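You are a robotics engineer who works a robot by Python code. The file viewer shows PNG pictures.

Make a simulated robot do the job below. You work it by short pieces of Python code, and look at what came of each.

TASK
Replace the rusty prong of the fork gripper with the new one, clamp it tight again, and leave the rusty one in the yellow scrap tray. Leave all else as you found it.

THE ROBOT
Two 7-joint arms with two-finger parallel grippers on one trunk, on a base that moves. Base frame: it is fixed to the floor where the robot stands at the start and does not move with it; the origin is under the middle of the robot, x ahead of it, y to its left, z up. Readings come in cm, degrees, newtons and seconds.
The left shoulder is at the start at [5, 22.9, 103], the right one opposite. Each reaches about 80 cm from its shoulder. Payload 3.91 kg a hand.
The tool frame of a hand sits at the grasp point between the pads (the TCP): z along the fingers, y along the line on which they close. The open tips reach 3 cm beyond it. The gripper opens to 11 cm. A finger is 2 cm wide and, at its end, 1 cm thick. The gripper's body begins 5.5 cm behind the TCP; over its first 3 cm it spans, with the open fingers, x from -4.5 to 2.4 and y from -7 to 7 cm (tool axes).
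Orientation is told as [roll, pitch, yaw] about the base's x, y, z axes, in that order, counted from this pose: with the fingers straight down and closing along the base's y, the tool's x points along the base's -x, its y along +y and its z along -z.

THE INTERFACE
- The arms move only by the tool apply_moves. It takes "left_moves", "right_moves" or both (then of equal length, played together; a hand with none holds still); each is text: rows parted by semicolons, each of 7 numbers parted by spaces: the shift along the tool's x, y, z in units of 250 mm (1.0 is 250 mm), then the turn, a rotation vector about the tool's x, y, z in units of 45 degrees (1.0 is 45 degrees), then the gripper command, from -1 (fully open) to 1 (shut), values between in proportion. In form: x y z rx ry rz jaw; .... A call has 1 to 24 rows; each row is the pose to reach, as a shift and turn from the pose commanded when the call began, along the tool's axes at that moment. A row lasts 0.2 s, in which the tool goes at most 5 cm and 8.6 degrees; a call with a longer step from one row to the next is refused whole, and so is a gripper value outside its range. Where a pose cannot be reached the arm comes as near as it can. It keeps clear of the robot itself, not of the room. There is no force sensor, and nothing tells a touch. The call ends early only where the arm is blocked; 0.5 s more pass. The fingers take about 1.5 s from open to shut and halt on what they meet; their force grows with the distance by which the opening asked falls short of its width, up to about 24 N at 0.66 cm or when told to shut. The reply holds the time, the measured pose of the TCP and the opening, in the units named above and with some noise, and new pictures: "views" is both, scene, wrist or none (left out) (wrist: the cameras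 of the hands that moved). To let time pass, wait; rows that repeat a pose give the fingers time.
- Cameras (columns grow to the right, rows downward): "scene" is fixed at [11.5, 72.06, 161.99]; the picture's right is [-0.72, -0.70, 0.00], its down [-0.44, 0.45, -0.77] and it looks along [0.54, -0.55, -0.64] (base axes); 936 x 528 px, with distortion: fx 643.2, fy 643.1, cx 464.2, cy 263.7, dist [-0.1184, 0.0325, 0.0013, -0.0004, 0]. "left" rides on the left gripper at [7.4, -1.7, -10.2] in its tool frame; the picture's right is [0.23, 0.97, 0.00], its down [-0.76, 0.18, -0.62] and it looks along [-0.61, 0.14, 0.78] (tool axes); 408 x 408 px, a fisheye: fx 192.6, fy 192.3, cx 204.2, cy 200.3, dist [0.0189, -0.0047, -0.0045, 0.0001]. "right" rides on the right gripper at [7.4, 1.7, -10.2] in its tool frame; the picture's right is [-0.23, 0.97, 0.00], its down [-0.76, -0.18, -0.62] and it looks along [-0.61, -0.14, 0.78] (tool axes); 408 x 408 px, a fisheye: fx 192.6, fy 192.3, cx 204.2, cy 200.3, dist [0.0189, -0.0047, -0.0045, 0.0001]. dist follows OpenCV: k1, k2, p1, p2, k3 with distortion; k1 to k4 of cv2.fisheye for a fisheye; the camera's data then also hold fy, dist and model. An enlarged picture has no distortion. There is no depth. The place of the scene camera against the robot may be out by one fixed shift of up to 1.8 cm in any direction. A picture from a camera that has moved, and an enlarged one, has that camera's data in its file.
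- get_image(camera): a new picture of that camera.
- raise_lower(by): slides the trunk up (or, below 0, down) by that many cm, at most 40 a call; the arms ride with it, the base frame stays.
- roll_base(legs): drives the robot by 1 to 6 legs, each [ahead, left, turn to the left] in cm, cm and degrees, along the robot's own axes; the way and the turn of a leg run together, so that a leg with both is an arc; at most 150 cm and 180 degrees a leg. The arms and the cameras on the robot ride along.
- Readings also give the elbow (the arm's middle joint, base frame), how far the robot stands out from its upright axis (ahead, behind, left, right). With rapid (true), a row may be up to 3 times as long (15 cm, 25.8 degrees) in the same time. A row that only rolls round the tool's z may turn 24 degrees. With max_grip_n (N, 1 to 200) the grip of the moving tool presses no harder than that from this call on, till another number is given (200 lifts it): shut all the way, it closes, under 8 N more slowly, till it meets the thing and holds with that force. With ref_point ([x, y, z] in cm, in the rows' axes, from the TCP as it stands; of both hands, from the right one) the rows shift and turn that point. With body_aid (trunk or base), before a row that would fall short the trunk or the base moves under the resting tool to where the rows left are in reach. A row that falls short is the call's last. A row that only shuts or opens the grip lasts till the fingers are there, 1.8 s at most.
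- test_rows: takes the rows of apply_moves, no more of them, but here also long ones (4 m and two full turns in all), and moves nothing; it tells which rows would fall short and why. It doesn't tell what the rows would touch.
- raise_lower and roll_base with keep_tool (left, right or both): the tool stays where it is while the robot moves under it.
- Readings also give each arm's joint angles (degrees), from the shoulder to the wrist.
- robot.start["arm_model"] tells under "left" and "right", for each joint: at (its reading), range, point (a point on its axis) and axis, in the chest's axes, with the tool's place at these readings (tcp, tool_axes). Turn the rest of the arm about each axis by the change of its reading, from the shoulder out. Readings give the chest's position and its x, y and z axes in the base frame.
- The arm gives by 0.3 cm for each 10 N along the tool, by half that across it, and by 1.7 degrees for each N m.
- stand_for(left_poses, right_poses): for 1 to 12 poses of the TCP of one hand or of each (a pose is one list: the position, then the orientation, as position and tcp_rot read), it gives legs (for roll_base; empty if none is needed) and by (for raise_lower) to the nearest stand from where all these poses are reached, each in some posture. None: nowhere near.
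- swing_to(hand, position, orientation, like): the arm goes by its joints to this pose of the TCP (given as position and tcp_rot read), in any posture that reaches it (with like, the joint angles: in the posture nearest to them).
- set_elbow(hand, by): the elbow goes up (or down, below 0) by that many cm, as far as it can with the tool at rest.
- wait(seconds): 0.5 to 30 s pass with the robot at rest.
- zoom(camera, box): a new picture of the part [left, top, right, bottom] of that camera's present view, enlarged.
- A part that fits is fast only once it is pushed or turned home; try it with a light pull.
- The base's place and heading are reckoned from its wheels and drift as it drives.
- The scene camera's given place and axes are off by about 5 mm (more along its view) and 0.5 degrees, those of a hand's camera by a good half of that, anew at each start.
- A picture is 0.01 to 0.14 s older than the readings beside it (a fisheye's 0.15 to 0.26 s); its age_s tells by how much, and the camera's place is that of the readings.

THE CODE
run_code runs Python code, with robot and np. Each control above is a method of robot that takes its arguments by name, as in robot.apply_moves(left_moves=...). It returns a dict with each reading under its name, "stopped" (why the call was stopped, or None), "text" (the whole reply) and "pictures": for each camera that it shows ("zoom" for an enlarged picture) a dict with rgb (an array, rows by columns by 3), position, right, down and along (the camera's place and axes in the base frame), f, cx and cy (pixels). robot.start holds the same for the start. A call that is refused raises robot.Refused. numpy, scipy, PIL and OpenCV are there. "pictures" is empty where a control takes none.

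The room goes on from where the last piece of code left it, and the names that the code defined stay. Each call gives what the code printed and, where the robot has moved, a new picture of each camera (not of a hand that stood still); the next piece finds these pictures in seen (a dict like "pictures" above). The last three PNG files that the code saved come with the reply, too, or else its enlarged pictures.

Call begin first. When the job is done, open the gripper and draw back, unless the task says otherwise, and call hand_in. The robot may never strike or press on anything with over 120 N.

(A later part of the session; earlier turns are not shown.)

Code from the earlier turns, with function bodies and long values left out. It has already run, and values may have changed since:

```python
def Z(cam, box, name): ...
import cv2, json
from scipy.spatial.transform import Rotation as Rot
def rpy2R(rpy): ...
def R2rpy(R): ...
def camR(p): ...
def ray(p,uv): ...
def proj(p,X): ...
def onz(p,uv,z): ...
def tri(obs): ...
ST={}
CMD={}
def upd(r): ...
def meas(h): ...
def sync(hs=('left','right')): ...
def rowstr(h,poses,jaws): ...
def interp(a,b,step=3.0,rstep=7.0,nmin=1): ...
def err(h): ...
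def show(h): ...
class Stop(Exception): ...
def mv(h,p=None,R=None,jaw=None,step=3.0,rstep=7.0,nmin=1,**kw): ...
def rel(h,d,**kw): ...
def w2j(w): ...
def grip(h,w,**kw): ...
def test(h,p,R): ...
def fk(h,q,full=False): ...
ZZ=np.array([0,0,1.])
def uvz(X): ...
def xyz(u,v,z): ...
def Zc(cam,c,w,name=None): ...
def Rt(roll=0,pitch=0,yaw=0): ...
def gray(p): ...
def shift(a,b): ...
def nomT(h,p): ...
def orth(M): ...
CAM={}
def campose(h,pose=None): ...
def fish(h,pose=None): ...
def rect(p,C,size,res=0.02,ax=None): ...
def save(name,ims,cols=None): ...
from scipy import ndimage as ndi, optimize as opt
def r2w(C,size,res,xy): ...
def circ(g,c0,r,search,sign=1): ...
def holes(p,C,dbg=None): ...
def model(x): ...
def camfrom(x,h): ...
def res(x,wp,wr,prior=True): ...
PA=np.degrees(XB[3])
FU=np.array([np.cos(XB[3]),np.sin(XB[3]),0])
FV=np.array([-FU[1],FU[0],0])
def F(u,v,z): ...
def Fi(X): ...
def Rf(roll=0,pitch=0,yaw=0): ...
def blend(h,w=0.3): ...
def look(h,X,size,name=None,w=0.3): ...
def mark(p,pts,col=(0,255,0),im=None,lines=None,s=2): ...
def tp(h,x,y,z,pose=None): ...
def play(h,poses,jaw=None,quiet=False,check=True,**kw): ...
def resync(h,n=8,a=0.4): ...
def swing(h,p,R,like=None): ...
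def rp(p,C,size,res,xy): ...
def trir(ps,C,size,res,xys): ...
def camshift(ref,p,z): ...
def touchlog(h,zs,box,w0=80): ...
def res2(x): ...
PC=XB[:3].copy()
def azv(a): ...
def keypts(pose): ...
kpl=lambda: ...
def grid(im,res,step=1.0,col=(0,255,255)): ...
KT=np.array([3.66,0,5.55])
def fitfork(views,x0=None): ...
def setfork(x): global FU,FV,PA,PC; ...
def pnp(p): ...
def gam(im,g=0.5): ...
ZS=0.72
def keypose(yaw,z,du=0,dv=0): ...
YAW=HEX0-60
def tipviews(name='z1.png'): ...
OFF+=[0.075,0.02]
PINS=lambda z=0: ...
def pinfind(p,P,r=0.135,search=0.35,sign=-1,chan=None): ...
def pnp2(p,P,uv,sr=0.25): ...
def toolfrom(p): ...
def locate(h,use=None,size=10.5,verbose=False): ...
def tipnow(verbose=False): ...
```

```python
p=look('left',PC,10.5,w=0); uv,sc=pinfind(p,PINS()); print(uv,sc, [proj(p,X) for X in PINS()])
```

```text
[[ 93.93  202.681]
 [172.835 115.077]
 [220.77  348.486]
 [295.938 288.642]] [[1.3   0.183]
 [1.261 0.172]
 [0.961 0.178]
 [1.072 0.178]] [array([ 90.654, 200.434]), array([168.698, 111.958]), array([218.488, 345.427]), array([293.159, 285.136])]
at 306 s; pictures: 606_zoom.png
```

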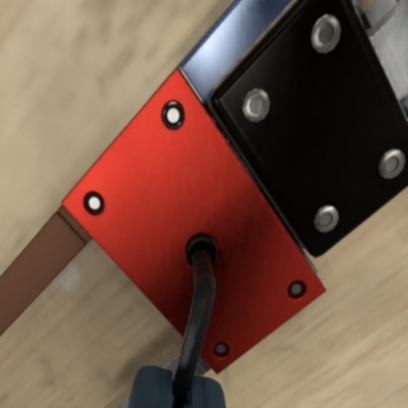

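```python
def locate(h,use=None,size=10.5,verbose=False):
    p=look(h,PC,size,w=0); P=PINS(); uv,sc=pinfind(p,P,r=0.17)
    ok=(sc[:,0]>0.7)&(abs(sc[:,1]-0.175)<0.03) if use is None else np.isin(range(4),use)
    if ok.sum()<2: raise Stop('pins not seen '+str(sc))
    e=pnp2(p,P[ok],uv[ok])
    if verbose or e>0.03: print(sc.T,ok,e)
    return toolfrom(p),p
print(tipnow(True))
for i in range(3):
    mv('left',*keypose(YAW,ZS+1.0,OFF[0]+0.6,OFF[1]+0.6),quiet=True,check=False)
    mv('left',*keypose(YAW,ZS+0.0,*OFF),quiet=True,check=False); robot.wait(seconds=0.5)
    print(tipnow())
for i in range(3):
    mv('left',*keypose(YAW,ZS+1.5,*OFF),quiet=True,check=False)
    mv('left',*keypose(YAW,ZS+0.0,*OFF),quiet=True,check=False); robot.wait(seconds=0.5)
    print(tipnow())
a,b,s=tipviews()
```

```text
[[1.299 1.259 0.968 1.073]
 [0.183 0.172 0.178 0.178]] [ True  True  True  True] 0.006126202149895481
(array([-0.01 ,  0.034,  0.536]), array([ -0.079,   0.058, -54.705]))
(array([-0.022,  0.063,  0.631]), array([ -0.107,   0.039, -54.72 ]))
(array([-0.071,  0.071,  0.595]), array([ -0.13 ,   0.046, -54.743]))
(array([-0.144, -0.01 ,  0.674]), array([ -0.059,   0.063, -54.718]))
(array([-0.087,  0.041,  0.585]), array([ -0.091,   0.07 , -54.702]))
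(array([-0.105,  0.151,  0.531]), array([ -0.108,   0.054, -54.722]))
(array([-0.104,  0.141,  0.508]), array([ -0.082,   0.088, -54.749]))
at 317 s; pictures: scene, z1.png
```

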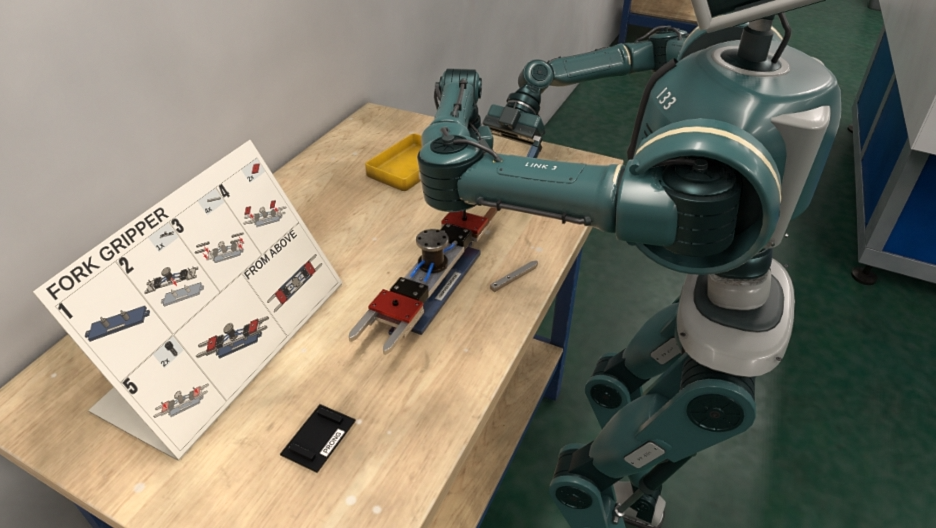

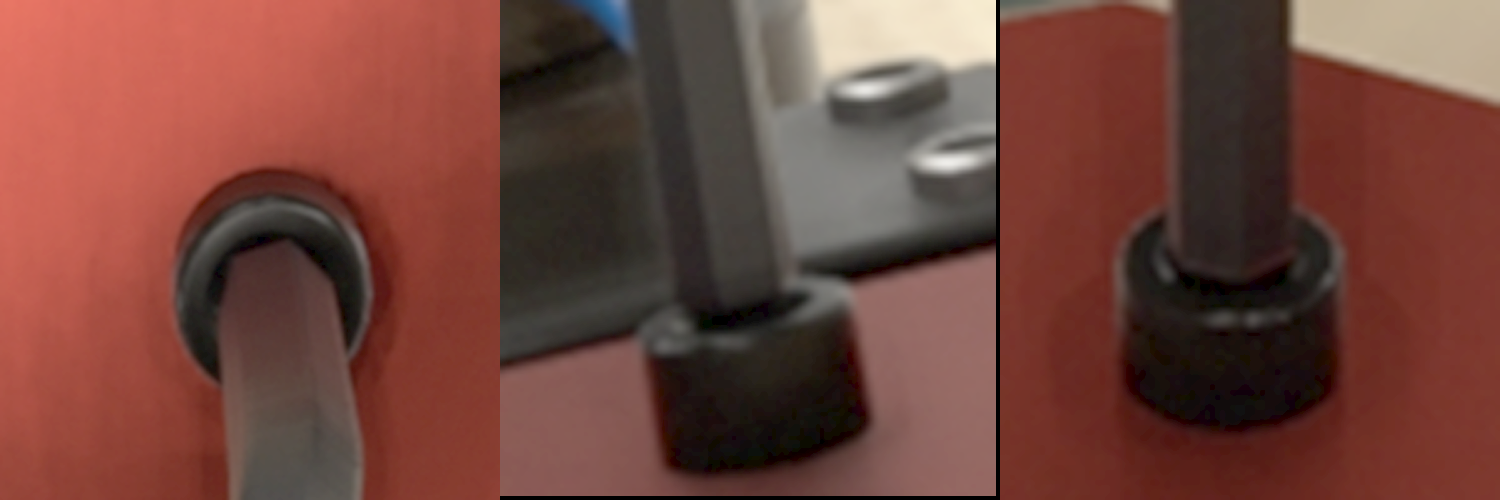

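```python
KTV=KT+Rf(0,0,YAW).T@(FU*0.08-FV*0.135+ZZ*0.27); print(KTV)
def tipnow(verbose=False):
    (pos,R),p=locate('left',verbose=verbose); return Fi(pos+R@KTV),R2rpy(R)-[0,0,PA]
mv('left',*keypose(YAW,ZS-0.25,*OFF),nmin=3); robot.wait(seconds=0.5)
print(tipnow())
a,b,s=tipviews()
```

```text
[ 3.504 -0.012  5.28 ]
left pos [82.93, -0.37, 96.58] rot [-0.3, 0.3, -36.2] w 0.41 err [-0.2   0.2  -0.04] [-0.1  0.4  0.2] q [82.8, 2.3, -89.8, 73.6, 83.4, -88.1, 15.3]
(array([-0.019,  0.02 ,  0.678]), array([ -0.084,   0.054, -54.687]))
at 318 s; pictures: scene, z1.png
```

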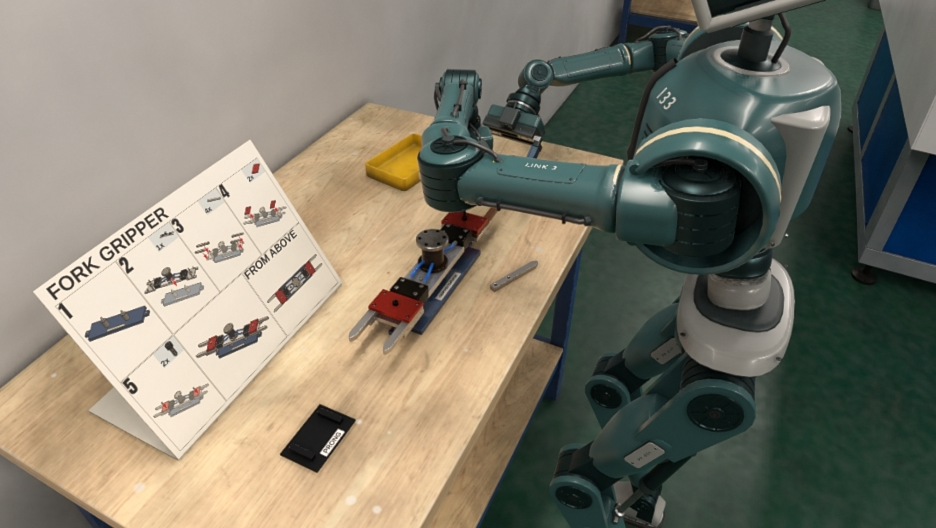

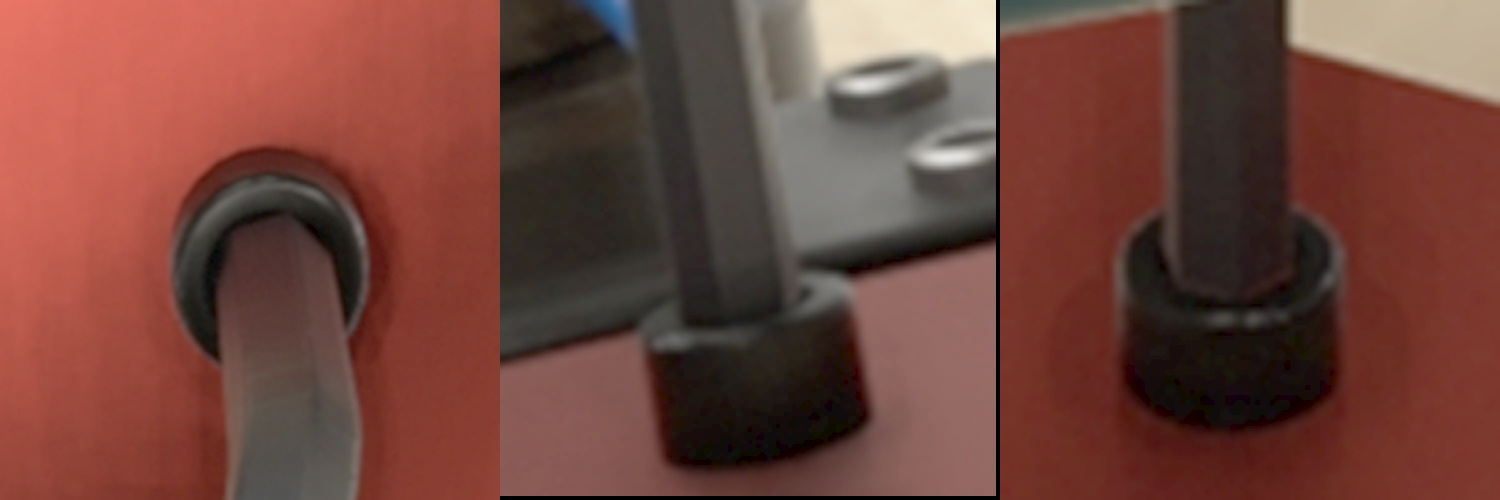

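```python
def wiggle(yaw,z0,z1,off,r=0.08,ya=2.0,n=16,cyc=2):
    ps=[]
    for i in range(1,n+1):
        a=2*np.pi*cyc*i/n; k=1.0 if i<n else 0.0
        ps.append(keypose(yaw+k*ya*np.sin(a*1.5),z0+(z1-z0)*min(1,2*i/n),off[0]+k*r*np.cos(a),off[1]+k*r*np.sin(a)))
    play('left',ps,check=False); robot.wait(seconds=0.5)
wiggle(YAW,ZS-0.25,ZS-0.4,OFF)
print(tipnow())
a,b,s=tipviews()
```

```text
left pos [83.14, -0.54, 96.39] rot [-0.2, 0.3, -36.6] w 0.41 err [ 0.01  0.03 -0.08] [ 0.   0.4 -0.2] q [82.2, 2.2, -89.5, 73.4, 82.6, -88.2, 15.0]
(array([ 0.061, -0.028,  0.435]), array([ -0.054,   0.042, -54.945]))
at 322 s; pictures: scene, z1.png
```

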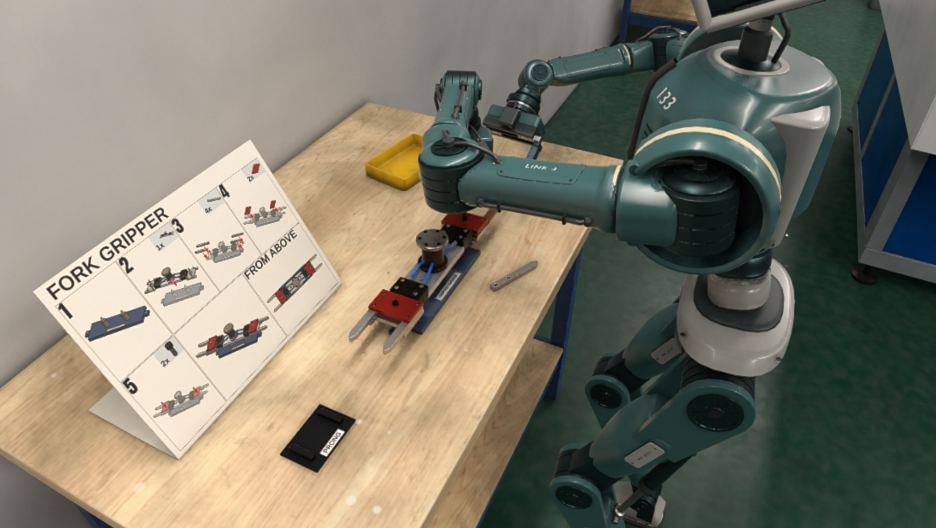

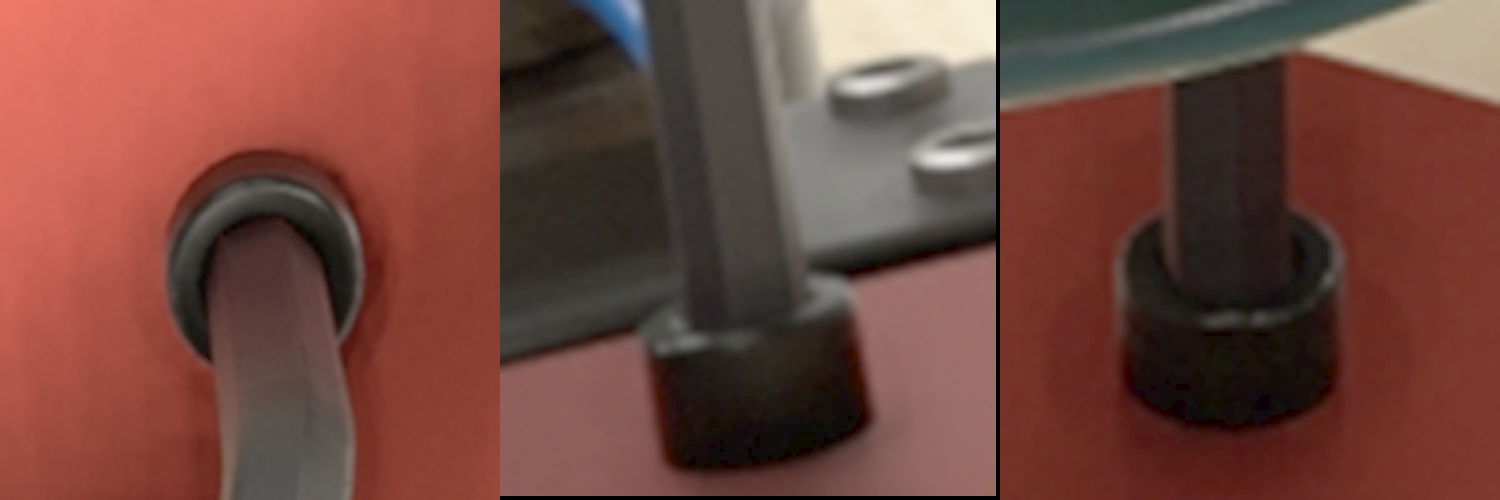

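```python
wiggle(YAW,ZS-0.4,ZS-0.55,OFF,r=0.04,ya=1,n=8,cyc=1)
print(tipnow())
ZK=ZS-0.55
def turn(y1,z=None,step=4.0,quiet=False):
    global YAW,ZK
    z=ZK if z is None else z
    n=max(1,int(np.ceil(abs(y1-YAW)/step)))
    play('left',[keypose(YAW+(y1-YAW)*i/n,ZK+(z-ZK)*i/n,*OFF) for i in range(1,n+1)],quiet=quiet); YAW=y1; ZK=z; upd(robot.wait(seconds=0.5))
for d in (4,4,4):
    turn(YAW+d,step=2); print(YAW,tipnow(),ST['left_gripper_width'])
a,b,s=tipviews()
```

```text
left pos [83.12, -0.59, 96.31] rot [-0.3, 0.3, -36.6] w 0.41 err [-0.01 -0.02 -0.01] [-0.1  0.4 -0.2] q [82.0, 2.2, -89.4, 73.4, 82.4, -88.2, 14.9]
(array([ 0.033, -0.023,  0.32 ]), array([ -0.059,   0.033, -54.935]))
left pos [83.15, -0.36, 96.39] rot [-0.1, 0.5, -32.3] w 0.41 err [-0.13 -0.    0.07] [0.2 0.5 0.1] q [81.8, 2.2, -89.1, 72.9, 82.2, -88.5, 18.6]
-51.0 (array([ 0.025, -0.035,  0.319]), array([ -0.045,   0.083, -50.758])) 0.41
left pos [83.26, -0.06, 96.37] rot [-0.3, 0.2, -28.7] w 0.41 err [-0.15  0.08  0.05] [-0.2  0.3 -0.3] q [82.0, 2.5, -89.7, 72.6, 82.8, -87.7, 21.7]
-47.0 (array([ 0.032, -0.032,  0.315]), array([ -0.081,   0.068, -47.28 ])) 0.41
left pos [83.67, 0.17, 96.22] rot [0.0, 0.2, -24.6] w 0.41 err [ 0.15  0.08 -0.1 ] [ 0.1  0.2 -0.2] q [82.0, 2.6, -89.6, 72.6, 82.3, -87.9, 25.7]
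-43.0 (array([ 0.036, -0.025,  0.327]), array([ -0.003,   0.033, -43.351])) 0.41
at 328 s; pictures: scene, left, z1.png
```

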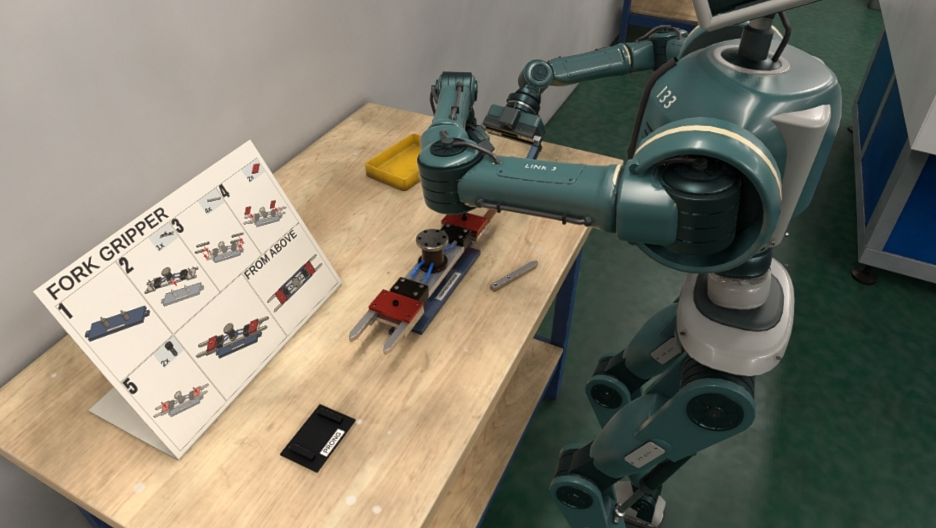

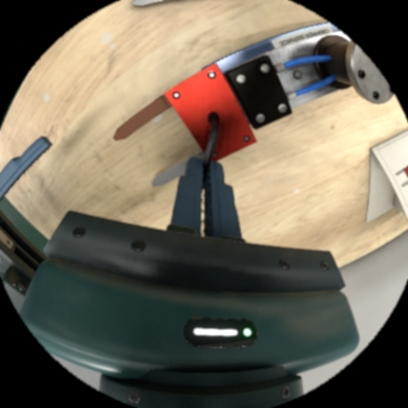

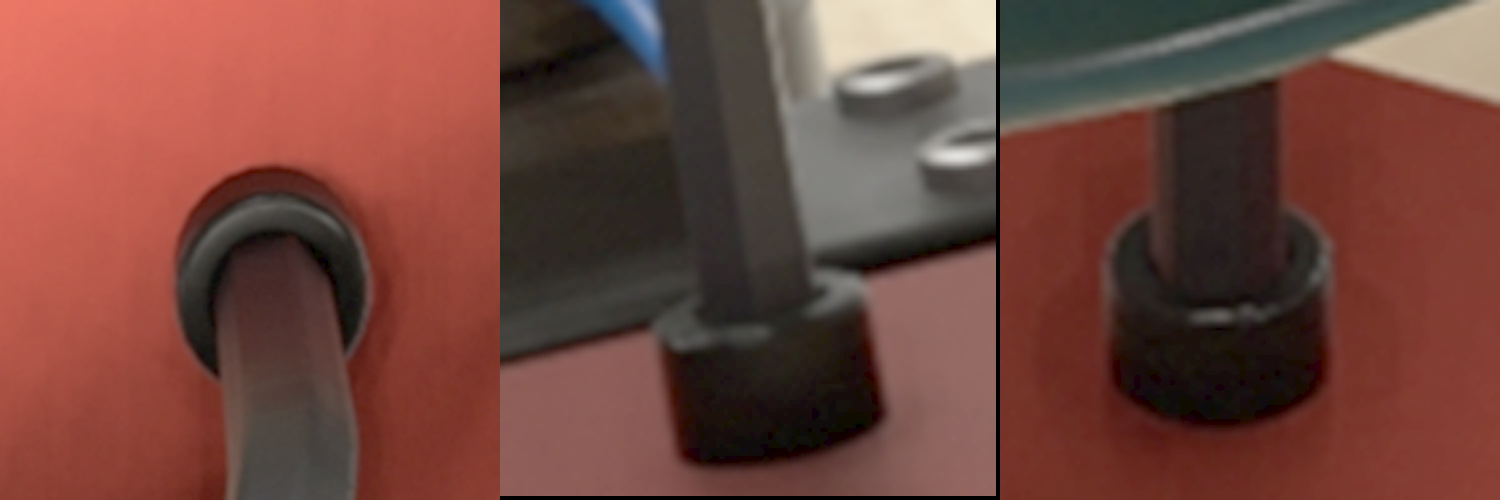

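```python
for d in (5,5,5,8,10):
    turn(YAW+d,step=2.5,quiet=True); t=tipnow(); print(YAW,t,ST['left_gripper_width'],err('left'))
    if abs(t[1][2]-YAW)>2.5 or ST['left_gripper_width']>0.55: break
a,b,s=tipviews()
```

```text
-38.0 (array([ 0.034, -0.022,  0.319]), array([ -0.05 ,   0.032, -38.233])) 0.41 (array([ 0.072,  0.002, -0.021]), array([ 0.133,  0.377, -0.127]))
-33.0 (array([ 0.036, -0.028,  0.319]), array([ -0.044,   0.048, -33.373])) 0.41 (array([-0.001,  0.036, -0.201]), array([-0.143,  0.244, -0.327]))
-28.0 (array([ 0.038, -0.018,  0.321]), array([ -0.047,   0.059, -28.28 ])) 0.41 (array([ 0.063,  0.104, -0.051]), array([-0.345,  0.362, -0.226]))
-20.0 (array([ 0.045, -0.004,  0.333]), array([ -0.032,   0.009, -20.261])) 0.41 (array([ 0.065,  0.045, -0.121]), array([-0.297,  0.107, -0.127]))
-10.0 (array([0.044, 0.026, 0.344]), array([ -0.023,   0.014, -10.285])) 0.41 (array([-0.024,  0.009, -0.091]), array([-0.015,  0.099, -0.327]))
at 335 s; pictures: scene, left, z1.png
```

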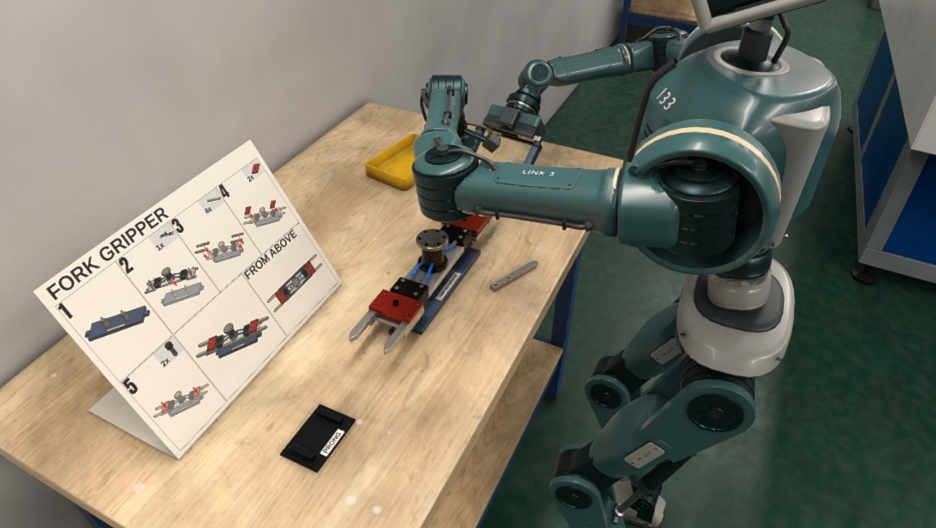

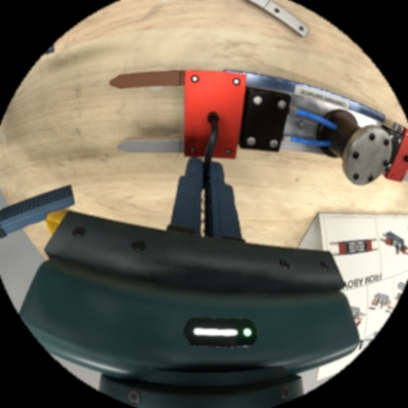

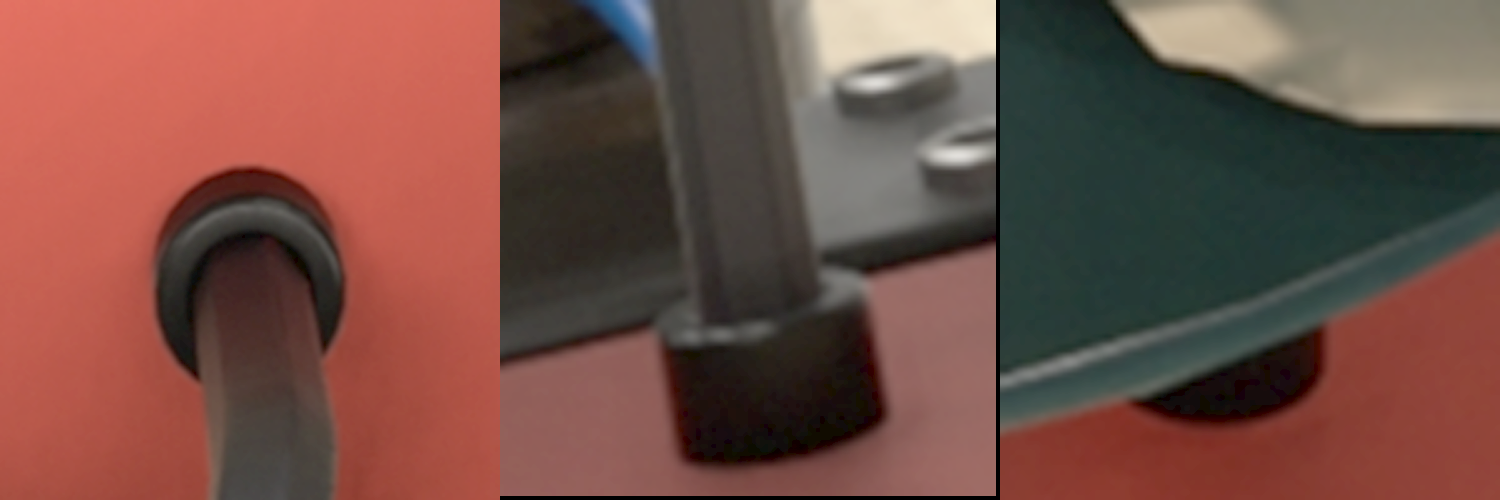

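```python
for y in (20,50,80):
    turn(y,ZK+0.01,step=4,quiet=True)
    try: t=tipnow()
    except Stop as e: t=e
    print(YAW,t,ST['left_gripper_width'],err('left'))
a,b,s=tipviews('z2.png')
mv('left',*keypose(YAW,ZS+0.4,*OFF),step=0.2)
mv('left',*keypose(YAW,ZS+3,*OFF),step=1)
mv('left',*keypose(YAW,ZS+2,0,3.7),step=1); robot.wait(seconds=0.5)
def hexview(h,z=None):
    (pos,R),p=locate(h); c=look(h,F(0,0,0.7),4.5,w=0)
    for k in('position','right','down','along'): c[k]=p[k]
    return grid(gam(rect(c,F(0,0,ZS if z is None else z),2.0,0.005,(-FV,-FU))),0.005,0.5)
save('z1.png',[hexview('left')])
```

```text
20 (array([0.016, 0.069, 0.375]), array([ 0.08 ,  0.075, 19.587])) 0.41 (array([ 0.045,  0.023, -0.041]), array([-0.327,  0.251, -0.327]))
50 (array([-0.005,  0.061,  0.375]), array([ 0.06 ,  0.063, 49.698])) 0.41 (array([-0.069, -0.081, -0.061]), array([-0.299,  0.332, -0.128]))
80 (array([-0.035,  0.062,  0.382]), array([ 0.048,  0.051, 79.852])) 0.41 (array([-0.047,  0.089, -0.051]), array([-0.198, -0.03 , -0.127]))
left pos [79.42, 5.44, 97.28] rot [0.2, 0.0, 98.5] w 0.41 err [-0.22  0.22  0.01] [-0.   0.2 -0.1] q [78.0, 14.9, -83.2, 88.1, 78.4, -93.3, 150.9]
left pos [79.56, 5.24, 99.85] rot [0.2, 0.0, 98.6] w 0.41 err [-0.08  0.02 -0.02] [-0.   0.2 -0. ] q [81.6, 14.9, -82.6, 88.5, 81.9, -95.1, 151.5]
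left pos [78.43, 8.65, 98.91] rot [0.1, 0.0, 98.5] w 0.41 err [0.06 0.01 0.04] [-0.   0.1 -0.1] q [80.1, 21.2, -82.5, 93.1, 81.0, -94.4, 149.6]
at 346 s; pictures: scene, left, z2.png, z1.png
```

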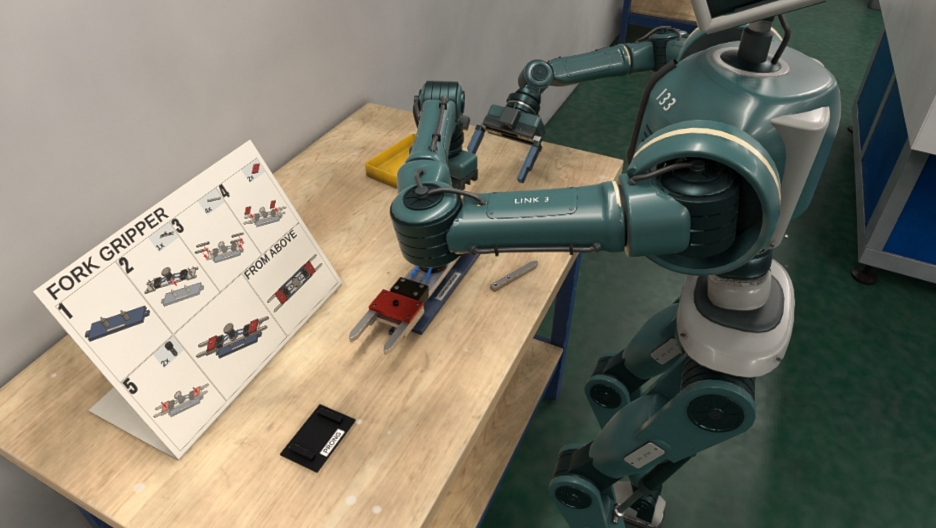

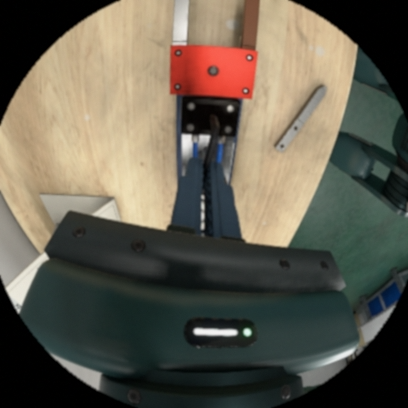

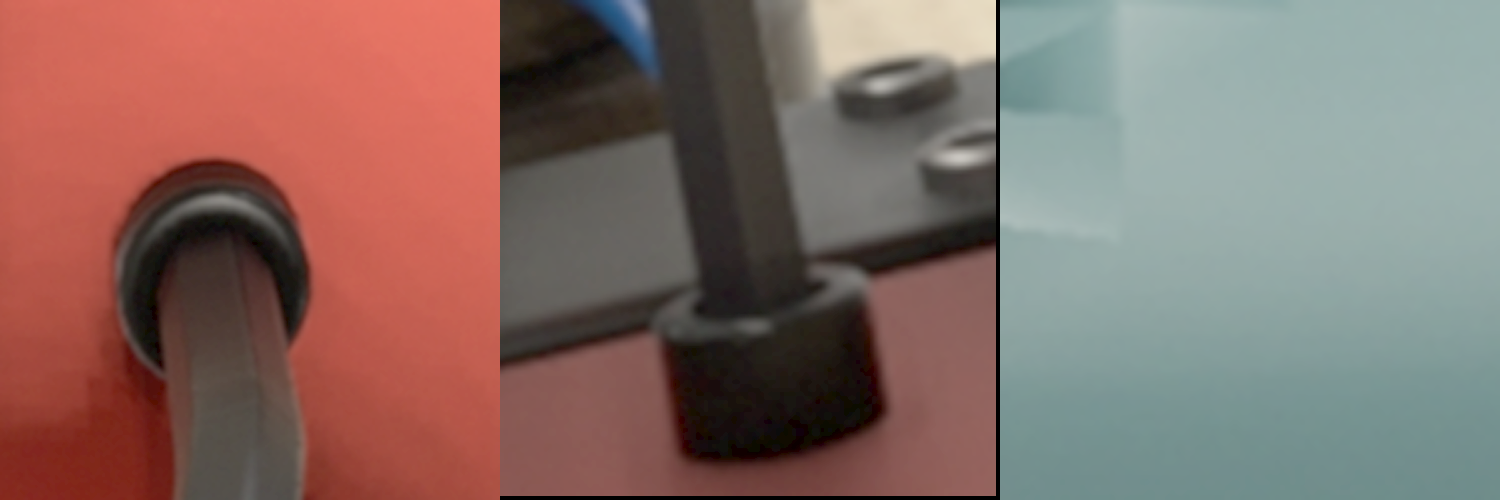

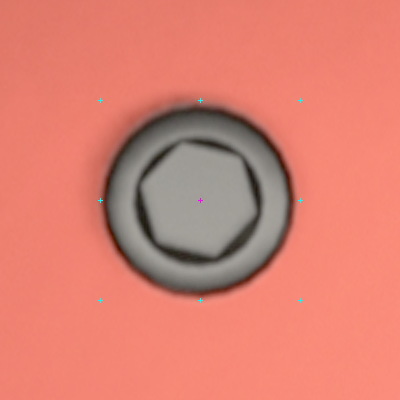

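```python
SCREW_ANG=135.0
rel('left',[0,0,9])
mv('left',xyz(70,5,108),Rt(0,0,20))
mv('left',xyz(68,32,104),Rt(0,0,20))
LPARK=(CMD['left'][0].copy(),CMD['left'][1].copy())
mv('right',F(0,-12,12),Rf(0,0,60),jaw=w2j(2.2))
mv('right',F(0,0,5),Rf(0,0,60)); 
def roll(h,yaw0,yaw1,p0,p1=None,step=8,**kw):
    p1=p0 if p1 is None else p1; n=max(1,int(np.ceil(abs(yaw1-yaw0)/step)))
    return play(h,[(p0+(p1-p0)*i/n,Rf(0,0,yaw0+(yaw1-yaw0)*i/n)) for i in range(1,n+1)],**kw)
y0=60; D=[]
for y in (60,150,235,0,-88):
    roll('right',y0,y,F(0,0,5),step=20,quiet=True); y0=y; robot.wait(seconds=0.5)
    try:
        (pos,R),p=locate('right'); D.append(Fi(pos)-[0,0,5]); print(y,D[-1],R2rpy(R)-[0,0,PA],ST['right_joint angles'][6])
    except Stop as e: print(y,e)
print(np.mean(D,0))
s=look('scene',F(0,0,1),20); save('z1.png',[s])
```

```text
left pos [78.41, 8.75, 107.93] rot [0.2, 0.0, 98.5] w 0.41 err [0.04 0.11 0.06] [-0.   0.2 -0.1] q [88.5, 20.1, -76.9, 92.0, 89.1, -102.9, 150.3]
left pos [64.61, 27.7, 108.07] rot [0.0, 0.2, 38.7] w 0.41 err [0.05 0.18 0.07] [-0.1  0.2 -0.3] q [85.8, 63.4, -73.5, 117.3, 94.4, -102.3, 73.1]
left pos [53.69, 52.58, 103.99] rot [0.2, 0.3, 39.0] w 0.41 err [-0.19  0.18 -0.01] [-0.   0.4 -0. ] q [75.4, 88.8, -72.0, 91.8, 89.8, -93.7, 22.1]
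right pos [83.9, -9.94, 102.71] rot [-0.1, -0.3, 78.5] w 2.22 err [-0.04 -0.08  0.11] [ 0.3 -0.2 -0.1] q [85.2, 39.5, -82.4, 104.8, 87.4, -95.0, 6.4]
right pos [80.2, 1.57, 95.57] rot [0.0, -0.2, 78.4] w 2.22 err [ 0.09  0.06 -0.03] [ 0.2 -0.  -0.2] q [78.6, 18.5, -86.7, 92.0, 79.1, -89.9, 14.6]
60 [-0.134  0.04  -0.045] [ 0.076  0.016 59.643] 14.6
150 [-0.159 -0.049 -0.025] [  0.135  -0.068 149.653] -75.0
235 [-0.108 -0.01  -0.028] [   0.062   -0.019 -125.298] -160.0
Traceback (most recent call last):
  File "code59", line 14, in <module>
    roll('right',y0,y,F(0,0,5),step=20,quiet=True); y0=y; robot.wait(seconds=0.5)
    ~~~~^^^^^^^^^^^^^^^^^^^^^^^^^^^^^^^^^^^^^^^^^^
  File "code59", line 11, in roll
    return play(h,[(p0+(p1-p0)*i/n,Rf(0,0,yaw0+(yaw1-yaw0)*i/n)) for i in range(1,n+1)],**kw)
  File "code19", line 8, in play
    if 'every row is in reach' not in t: raise Stop('TEST: '+t)
                                         ^^^^^^^^^^^^^^^^^^^^^^
Stop: TEST: right hand would fall short: row 10, 11, 12 (row 10: joint 7 at its end (1 is at the shoulder); short by 0.0 cm and 151.0 degrees; another posture of the arm reaches the last pose; with body_aid the robot looks for a place from which the rows are in reach)
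at 360 s; pictures: scene, right, left, 732_zoom.png, 736_zoom.png, 740_zoom.png
```

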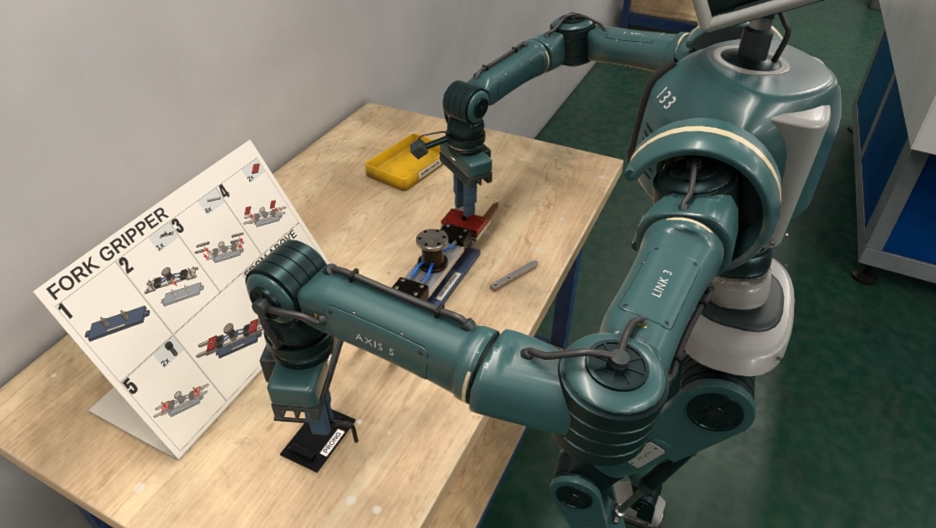

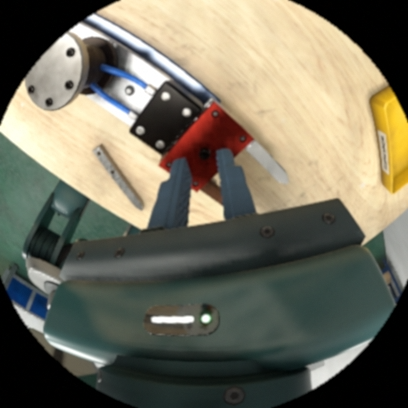

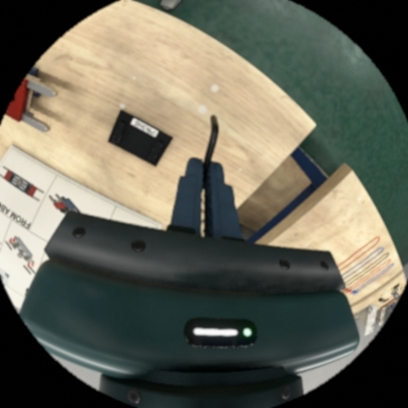

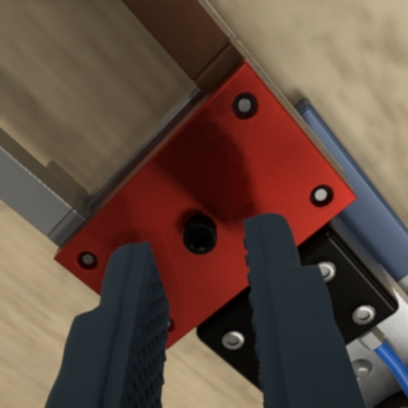

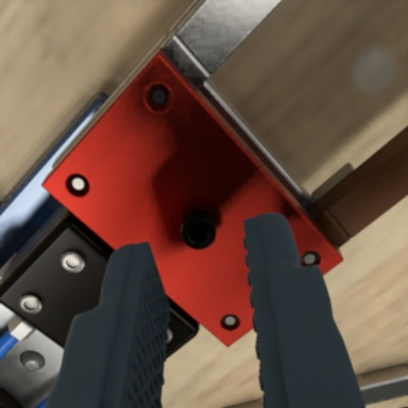

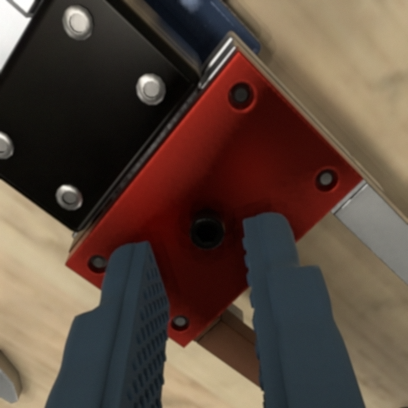

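```python
def roll(h,yaw0,yaw1,p0,p1=None,step=8,**kw):
    p1=p0 if p1 is None else p1; n=max(1,int(np.ceil(abs(yaw1-yaw0)/step)))
    ps=[(p0+(p1-p0)*i/n,Rf(0,0,yaw0+(yaw1-yaw0)*i/n)) for i in range(1,n+1)]
    k=min(24,int(170/step)); q=kw.pop('quiet',False)
    for i in range(0,n,k): play(h,ps[i:i+k],quiet=True,**kw)
    if not q: show(h)
CMD['right']=(CMD['right'][0]+FU*-0.13+ZZ*-0.03,CMD['right'][1])
roll('right',235,-88,F(0,0,5),step=20)
mv('right',F(0,0,3.05+0.25),step=0.5); robot.wait(seconds=0.5)
(pos,R),p=locate('right',verbose=True); print(Fi(pos))
a=look('right',F(0,0,0.5),5); s=look('scene',F(0,0,1),20)
def scrop(s,X,n=70,k=4):
    c=proj(s,X); im=cv2.getRectSubPix(s['rgb'],(2*n,2*n),(float(c[0]),float(c[1]))); return gam(cv2.resize(im,None,fx=k,fy=k,interpolation=cv2.INTER_CUBIC),0.6)
save('z1.png',[gam(a['rgb'],0.6),scrop(s,F(0,0,1.8))])
```

```text
right pos [80.19, 1.69, 95.8] rot [0.1, -0.1, -69.6] w 2.22 err [0.08 0.18 0.2 ] [-0.1 -0.1 -0.2] q [71.7, 17.4, -77.6, 91.6, 72.7, -97.0, 160.7]
right pos [80.33, 1.58, 94.03] rot [-0.2, 0.0, -69.4] w 2.22 err [0.22 0.07 0.13] [-0.1  0.2 -0. ] q [70.2, 17.4, -78.5, 90.8, 71.1, -95.4, 159.8]
[[0.273 0.719 0.592 0.934]
 [0.188 0.169 0.17  0.165]] [False  True False  True] 0.0031577656152333377
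[-0.015  0.     3.293]
at 367 s; pictures: scene, right, z1.png
```

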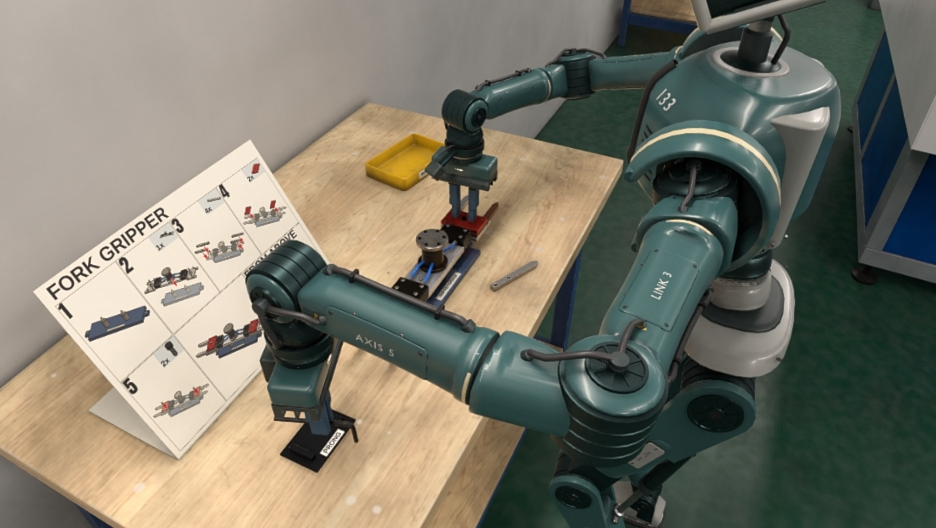

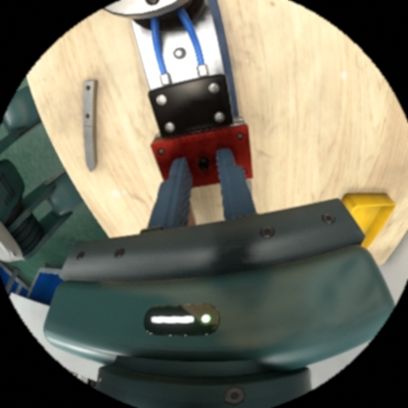

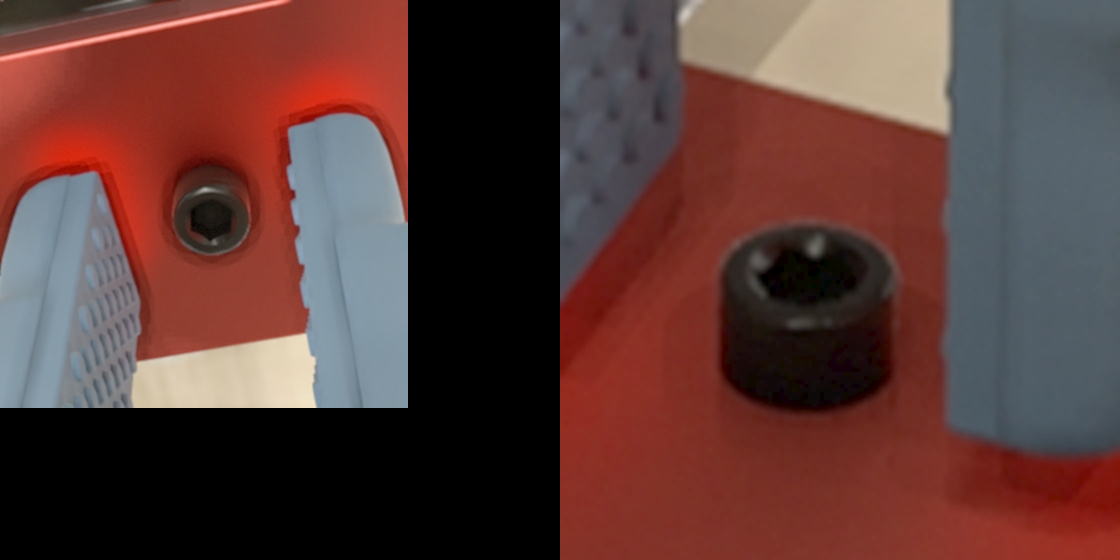

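```python
S_REF=s
def headh(s):
    """rise of the screw head's upper outline in the scene picture, cm"""
    def top(s):
        c=proj(s,F(0,0,1.8)); im=cv2.getRectSubPix(s['rgb'],(160,200),(float(c[0]),float(c[1]))).astype(float)
        col=im[:,76:88].mean(1); d=col[:,0]-col[:,1]; dark=(col.sum(1)<150)&(d<12)
        lab,n=ndi.label(ndi.binary_closing(dark,iterations=3)); 
        k=np.argmax([np.sum(lab==i) for i in range(1,n+1)])+1; ys=np.nonzero(lab==k)[0]; return ys.min(),ys.max()
    a=top(S_REF);b=top(s); k=np.linalg.norm(proj(s,F(0,0,1))-proj(s,F(0,0,0)))
    return (a[0]-b[0])/k
ZT=0.22
def stroke(y0,y1,z,dz,w=0.65):
    mv('right',F(0,0,3.05+z),Rf(0,0,y0),quiet=True,check=False)
    grip('right',1.35,quiet=True,check=False); robot.wait(seconds=0.5); grip('right',w,quiet=True,check=False); upd(robot.wait(seconds=0.8))
    w0=ST['right_gripper_width']; e0=err('right')[0]
    roll('right',y0,y1,F(0,0,3.05+z),F(0,0,3.05+z+dz),step=12,quiet=True,check=False); upd(robot.wait(seconds=0.5))
    print('w',w0,ST['right_gripper_width'],'err',e0.round(2),err('right')[0].round(2),err('right')[1].round(1))
    grip('right',2.2,quiet=True,check=False); robot.wait(seconds=0.5)
    roll('right',y1,y0,F(0,0,3.05+z+dz),step=22,quiet=True,check=False); robot.wait(seconds=0.5)
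    a=look('right',F(0,0,0.5),5); s=look('scene',F(0,0,1),20)
    print('rise',headh(s))
    return np.hstack([cv2.resize(gam(a['rgb'][104:304,104:304],0.6),(280,280)),scrop(s,F(0,0,2.0),70,2)])
save('z1.png',[stroke(-88,232,ZT,0.09)])
```

```text
w 0.8 0.69 err [0.23 0.05 0.17] [0.08 0.12 0.3 ] [ 0.3 -0.2  0.4]
rise 0.07953656864633035
at 382 s; pictures: scene, z1.png
```

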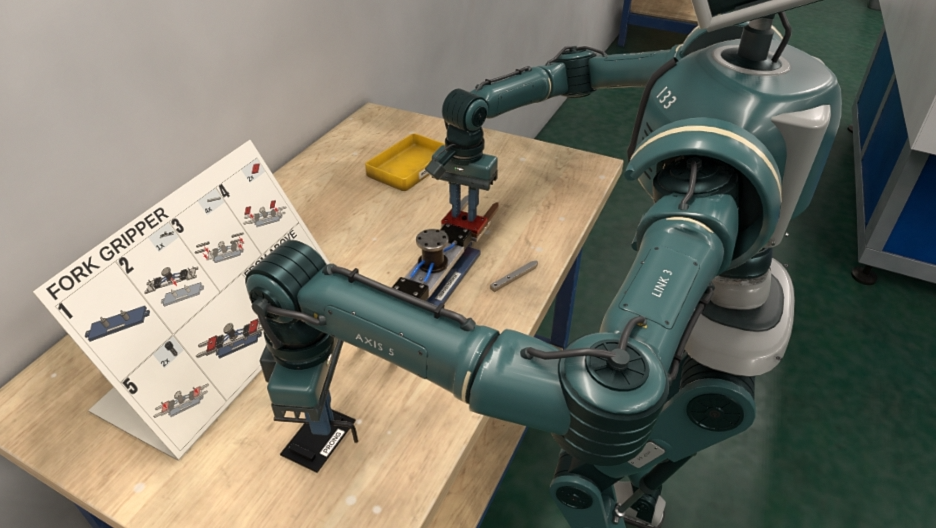

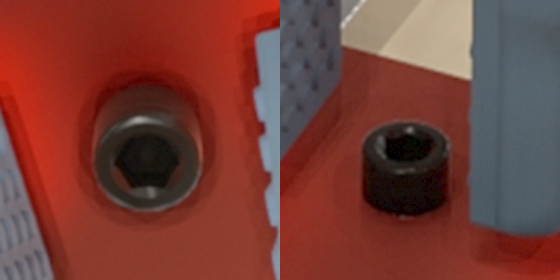

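```python
SCREW_ANG+=320
ims=[]
for i in range(3):
    ims.append(stroke(-88,232,0.2,0.09)); SCREW_ANG+=320
save('z1.png',ims,2)
```

```text
w 0.89 0.81 err [0.23 0.05 0.11] [ 0.16 -0.02  0.3 ] [0.3 0.1 0.2]
rise 0.1590731372926607
w 0.86 0.81 err [0.15 0.15 0.2 ] [0.12 0.2  0.05] [0.2 0.2 0.1]
rise 0.2651218954877678
w 0.91 0.81 err [0.02 0.03 0.13] [0.15 0.09 0.15] [0.3 0.1 0.1]
rise 0.3181462745853214
at 432 s; pictures: scene, z1.png
```

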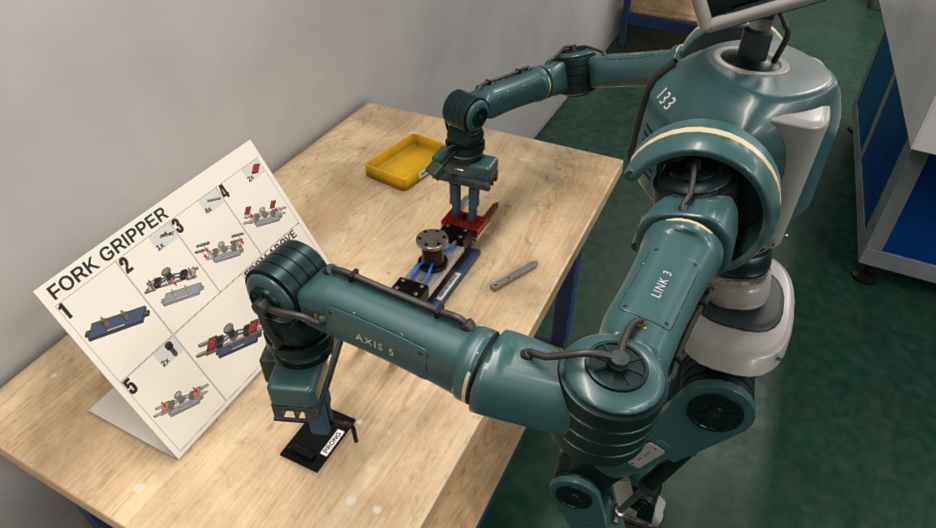

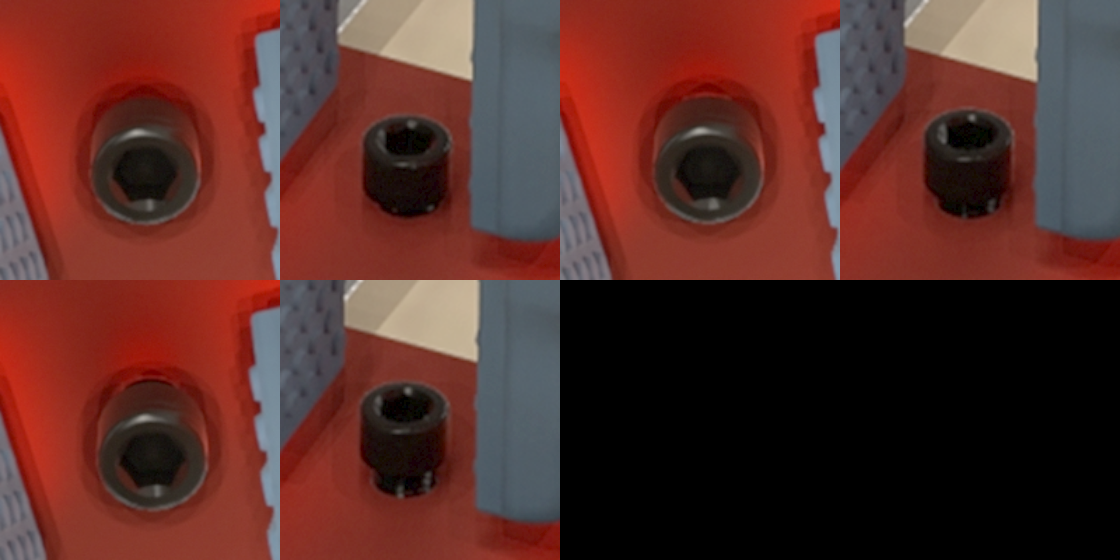

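```python
ims=[]
for i in range(3):
    ims.append(stroke(-88,232,0.25+0.05*i,0.09))
save('z1.png',ims,2)
```

```text
w 0.88 0.88 err [0.04 0.12 0.1 ] [0.23 0.01 0.06] [ 0.4 -0.   0.2]
rise 0.4241950327804285
w 0.93 0.93 err [0.18 0.11 0.09] [0.11 0.09 0.34] [0.  0.  0.1]
rise 0.4772194118779821
w 0.9 0.9 err [0.12 0.09 0.26] [0.09 0.09 0.17] [0.2 0.  0.1]
rise 0.4772194118779821
at 480 s; pictures: scene, z1.png
```

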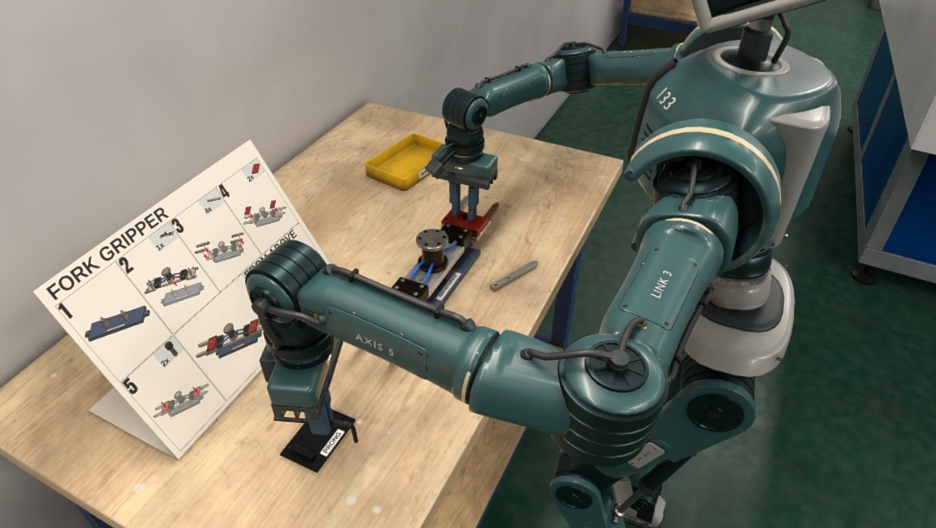

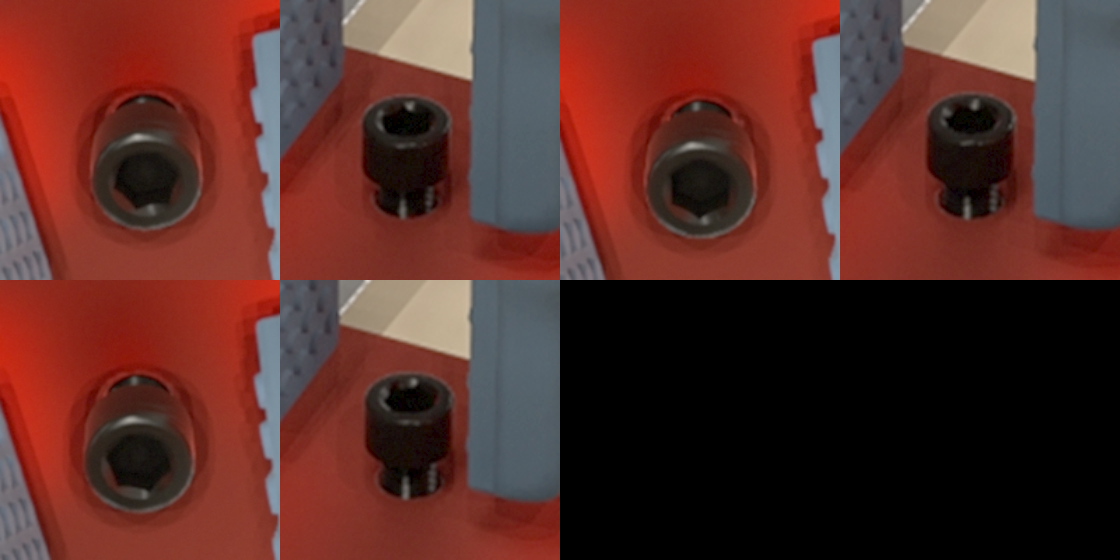

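```python
mv('right',F(0,0,3.05+0.45),quiet=True)
grip('right',1.35,quiet=True); robot.wait(seconds=0.5); grip('right',0.65); robot.wait(seconds=0.8)
ims=[]
for dz in (0.0,0.2,0.5):
    mv('right',F(0,0,3.05+0.45+dz),nmin=2); robot.wait(seconds=0.5)
    a=look('right',F(0,0,0.5),6); s=look('scene',F(0,0,1),20)
    ims.append(np.hstack([cv2.resize(gam(a['rgb'],0.6),(360,360)),scrop(s,F(0,0,2.0),180,1)]))
    if dz==0.2 and err('right')[0][2]<-0.05: break
save('z1.png',ims,1)
```

```text
right pos [80.33, 1.72, 94.2] rot [0.3, 0.3, -69.3] w 0.79 err [0.22 0.21 0.1 ] [ 0.4 -0.2  0.1] q [72.4, 17.9, -81.3, 91.1, 73.2, -93.0, 160.5]
right pos [80.34, 1.72, 94.2] rot [0.3, 0.3, -69.3] w 0.78 err [0.23 0.21 0.1 ] [ 0.4 -0.2  0.1] q [72.4, 17.9, -81.3, 91.1, 73.2, -93.0, 160.6]
right pos [80.26, 1.63, 94.45] rot [0.3, 0.3, -69.3] w 0.78 err [0.15 0.12 0.15] [ 0.4 -0.2  0.1] q [72.5, 18.1, -81.2, 91.5, 73.3, -93.3, 160.7]
right pos [80.13, 1.57, 94.66] rot [0.3, 0.3, -69.3] w 0.78 err [0.02 0.06 0.06] [ 0.4 -0.2  0.1] q [72.7, 17.9, -81.0, 91.6, 73.5, -93.6, 160.9]
at 487 s; pictures: scene, right, z1.png
```

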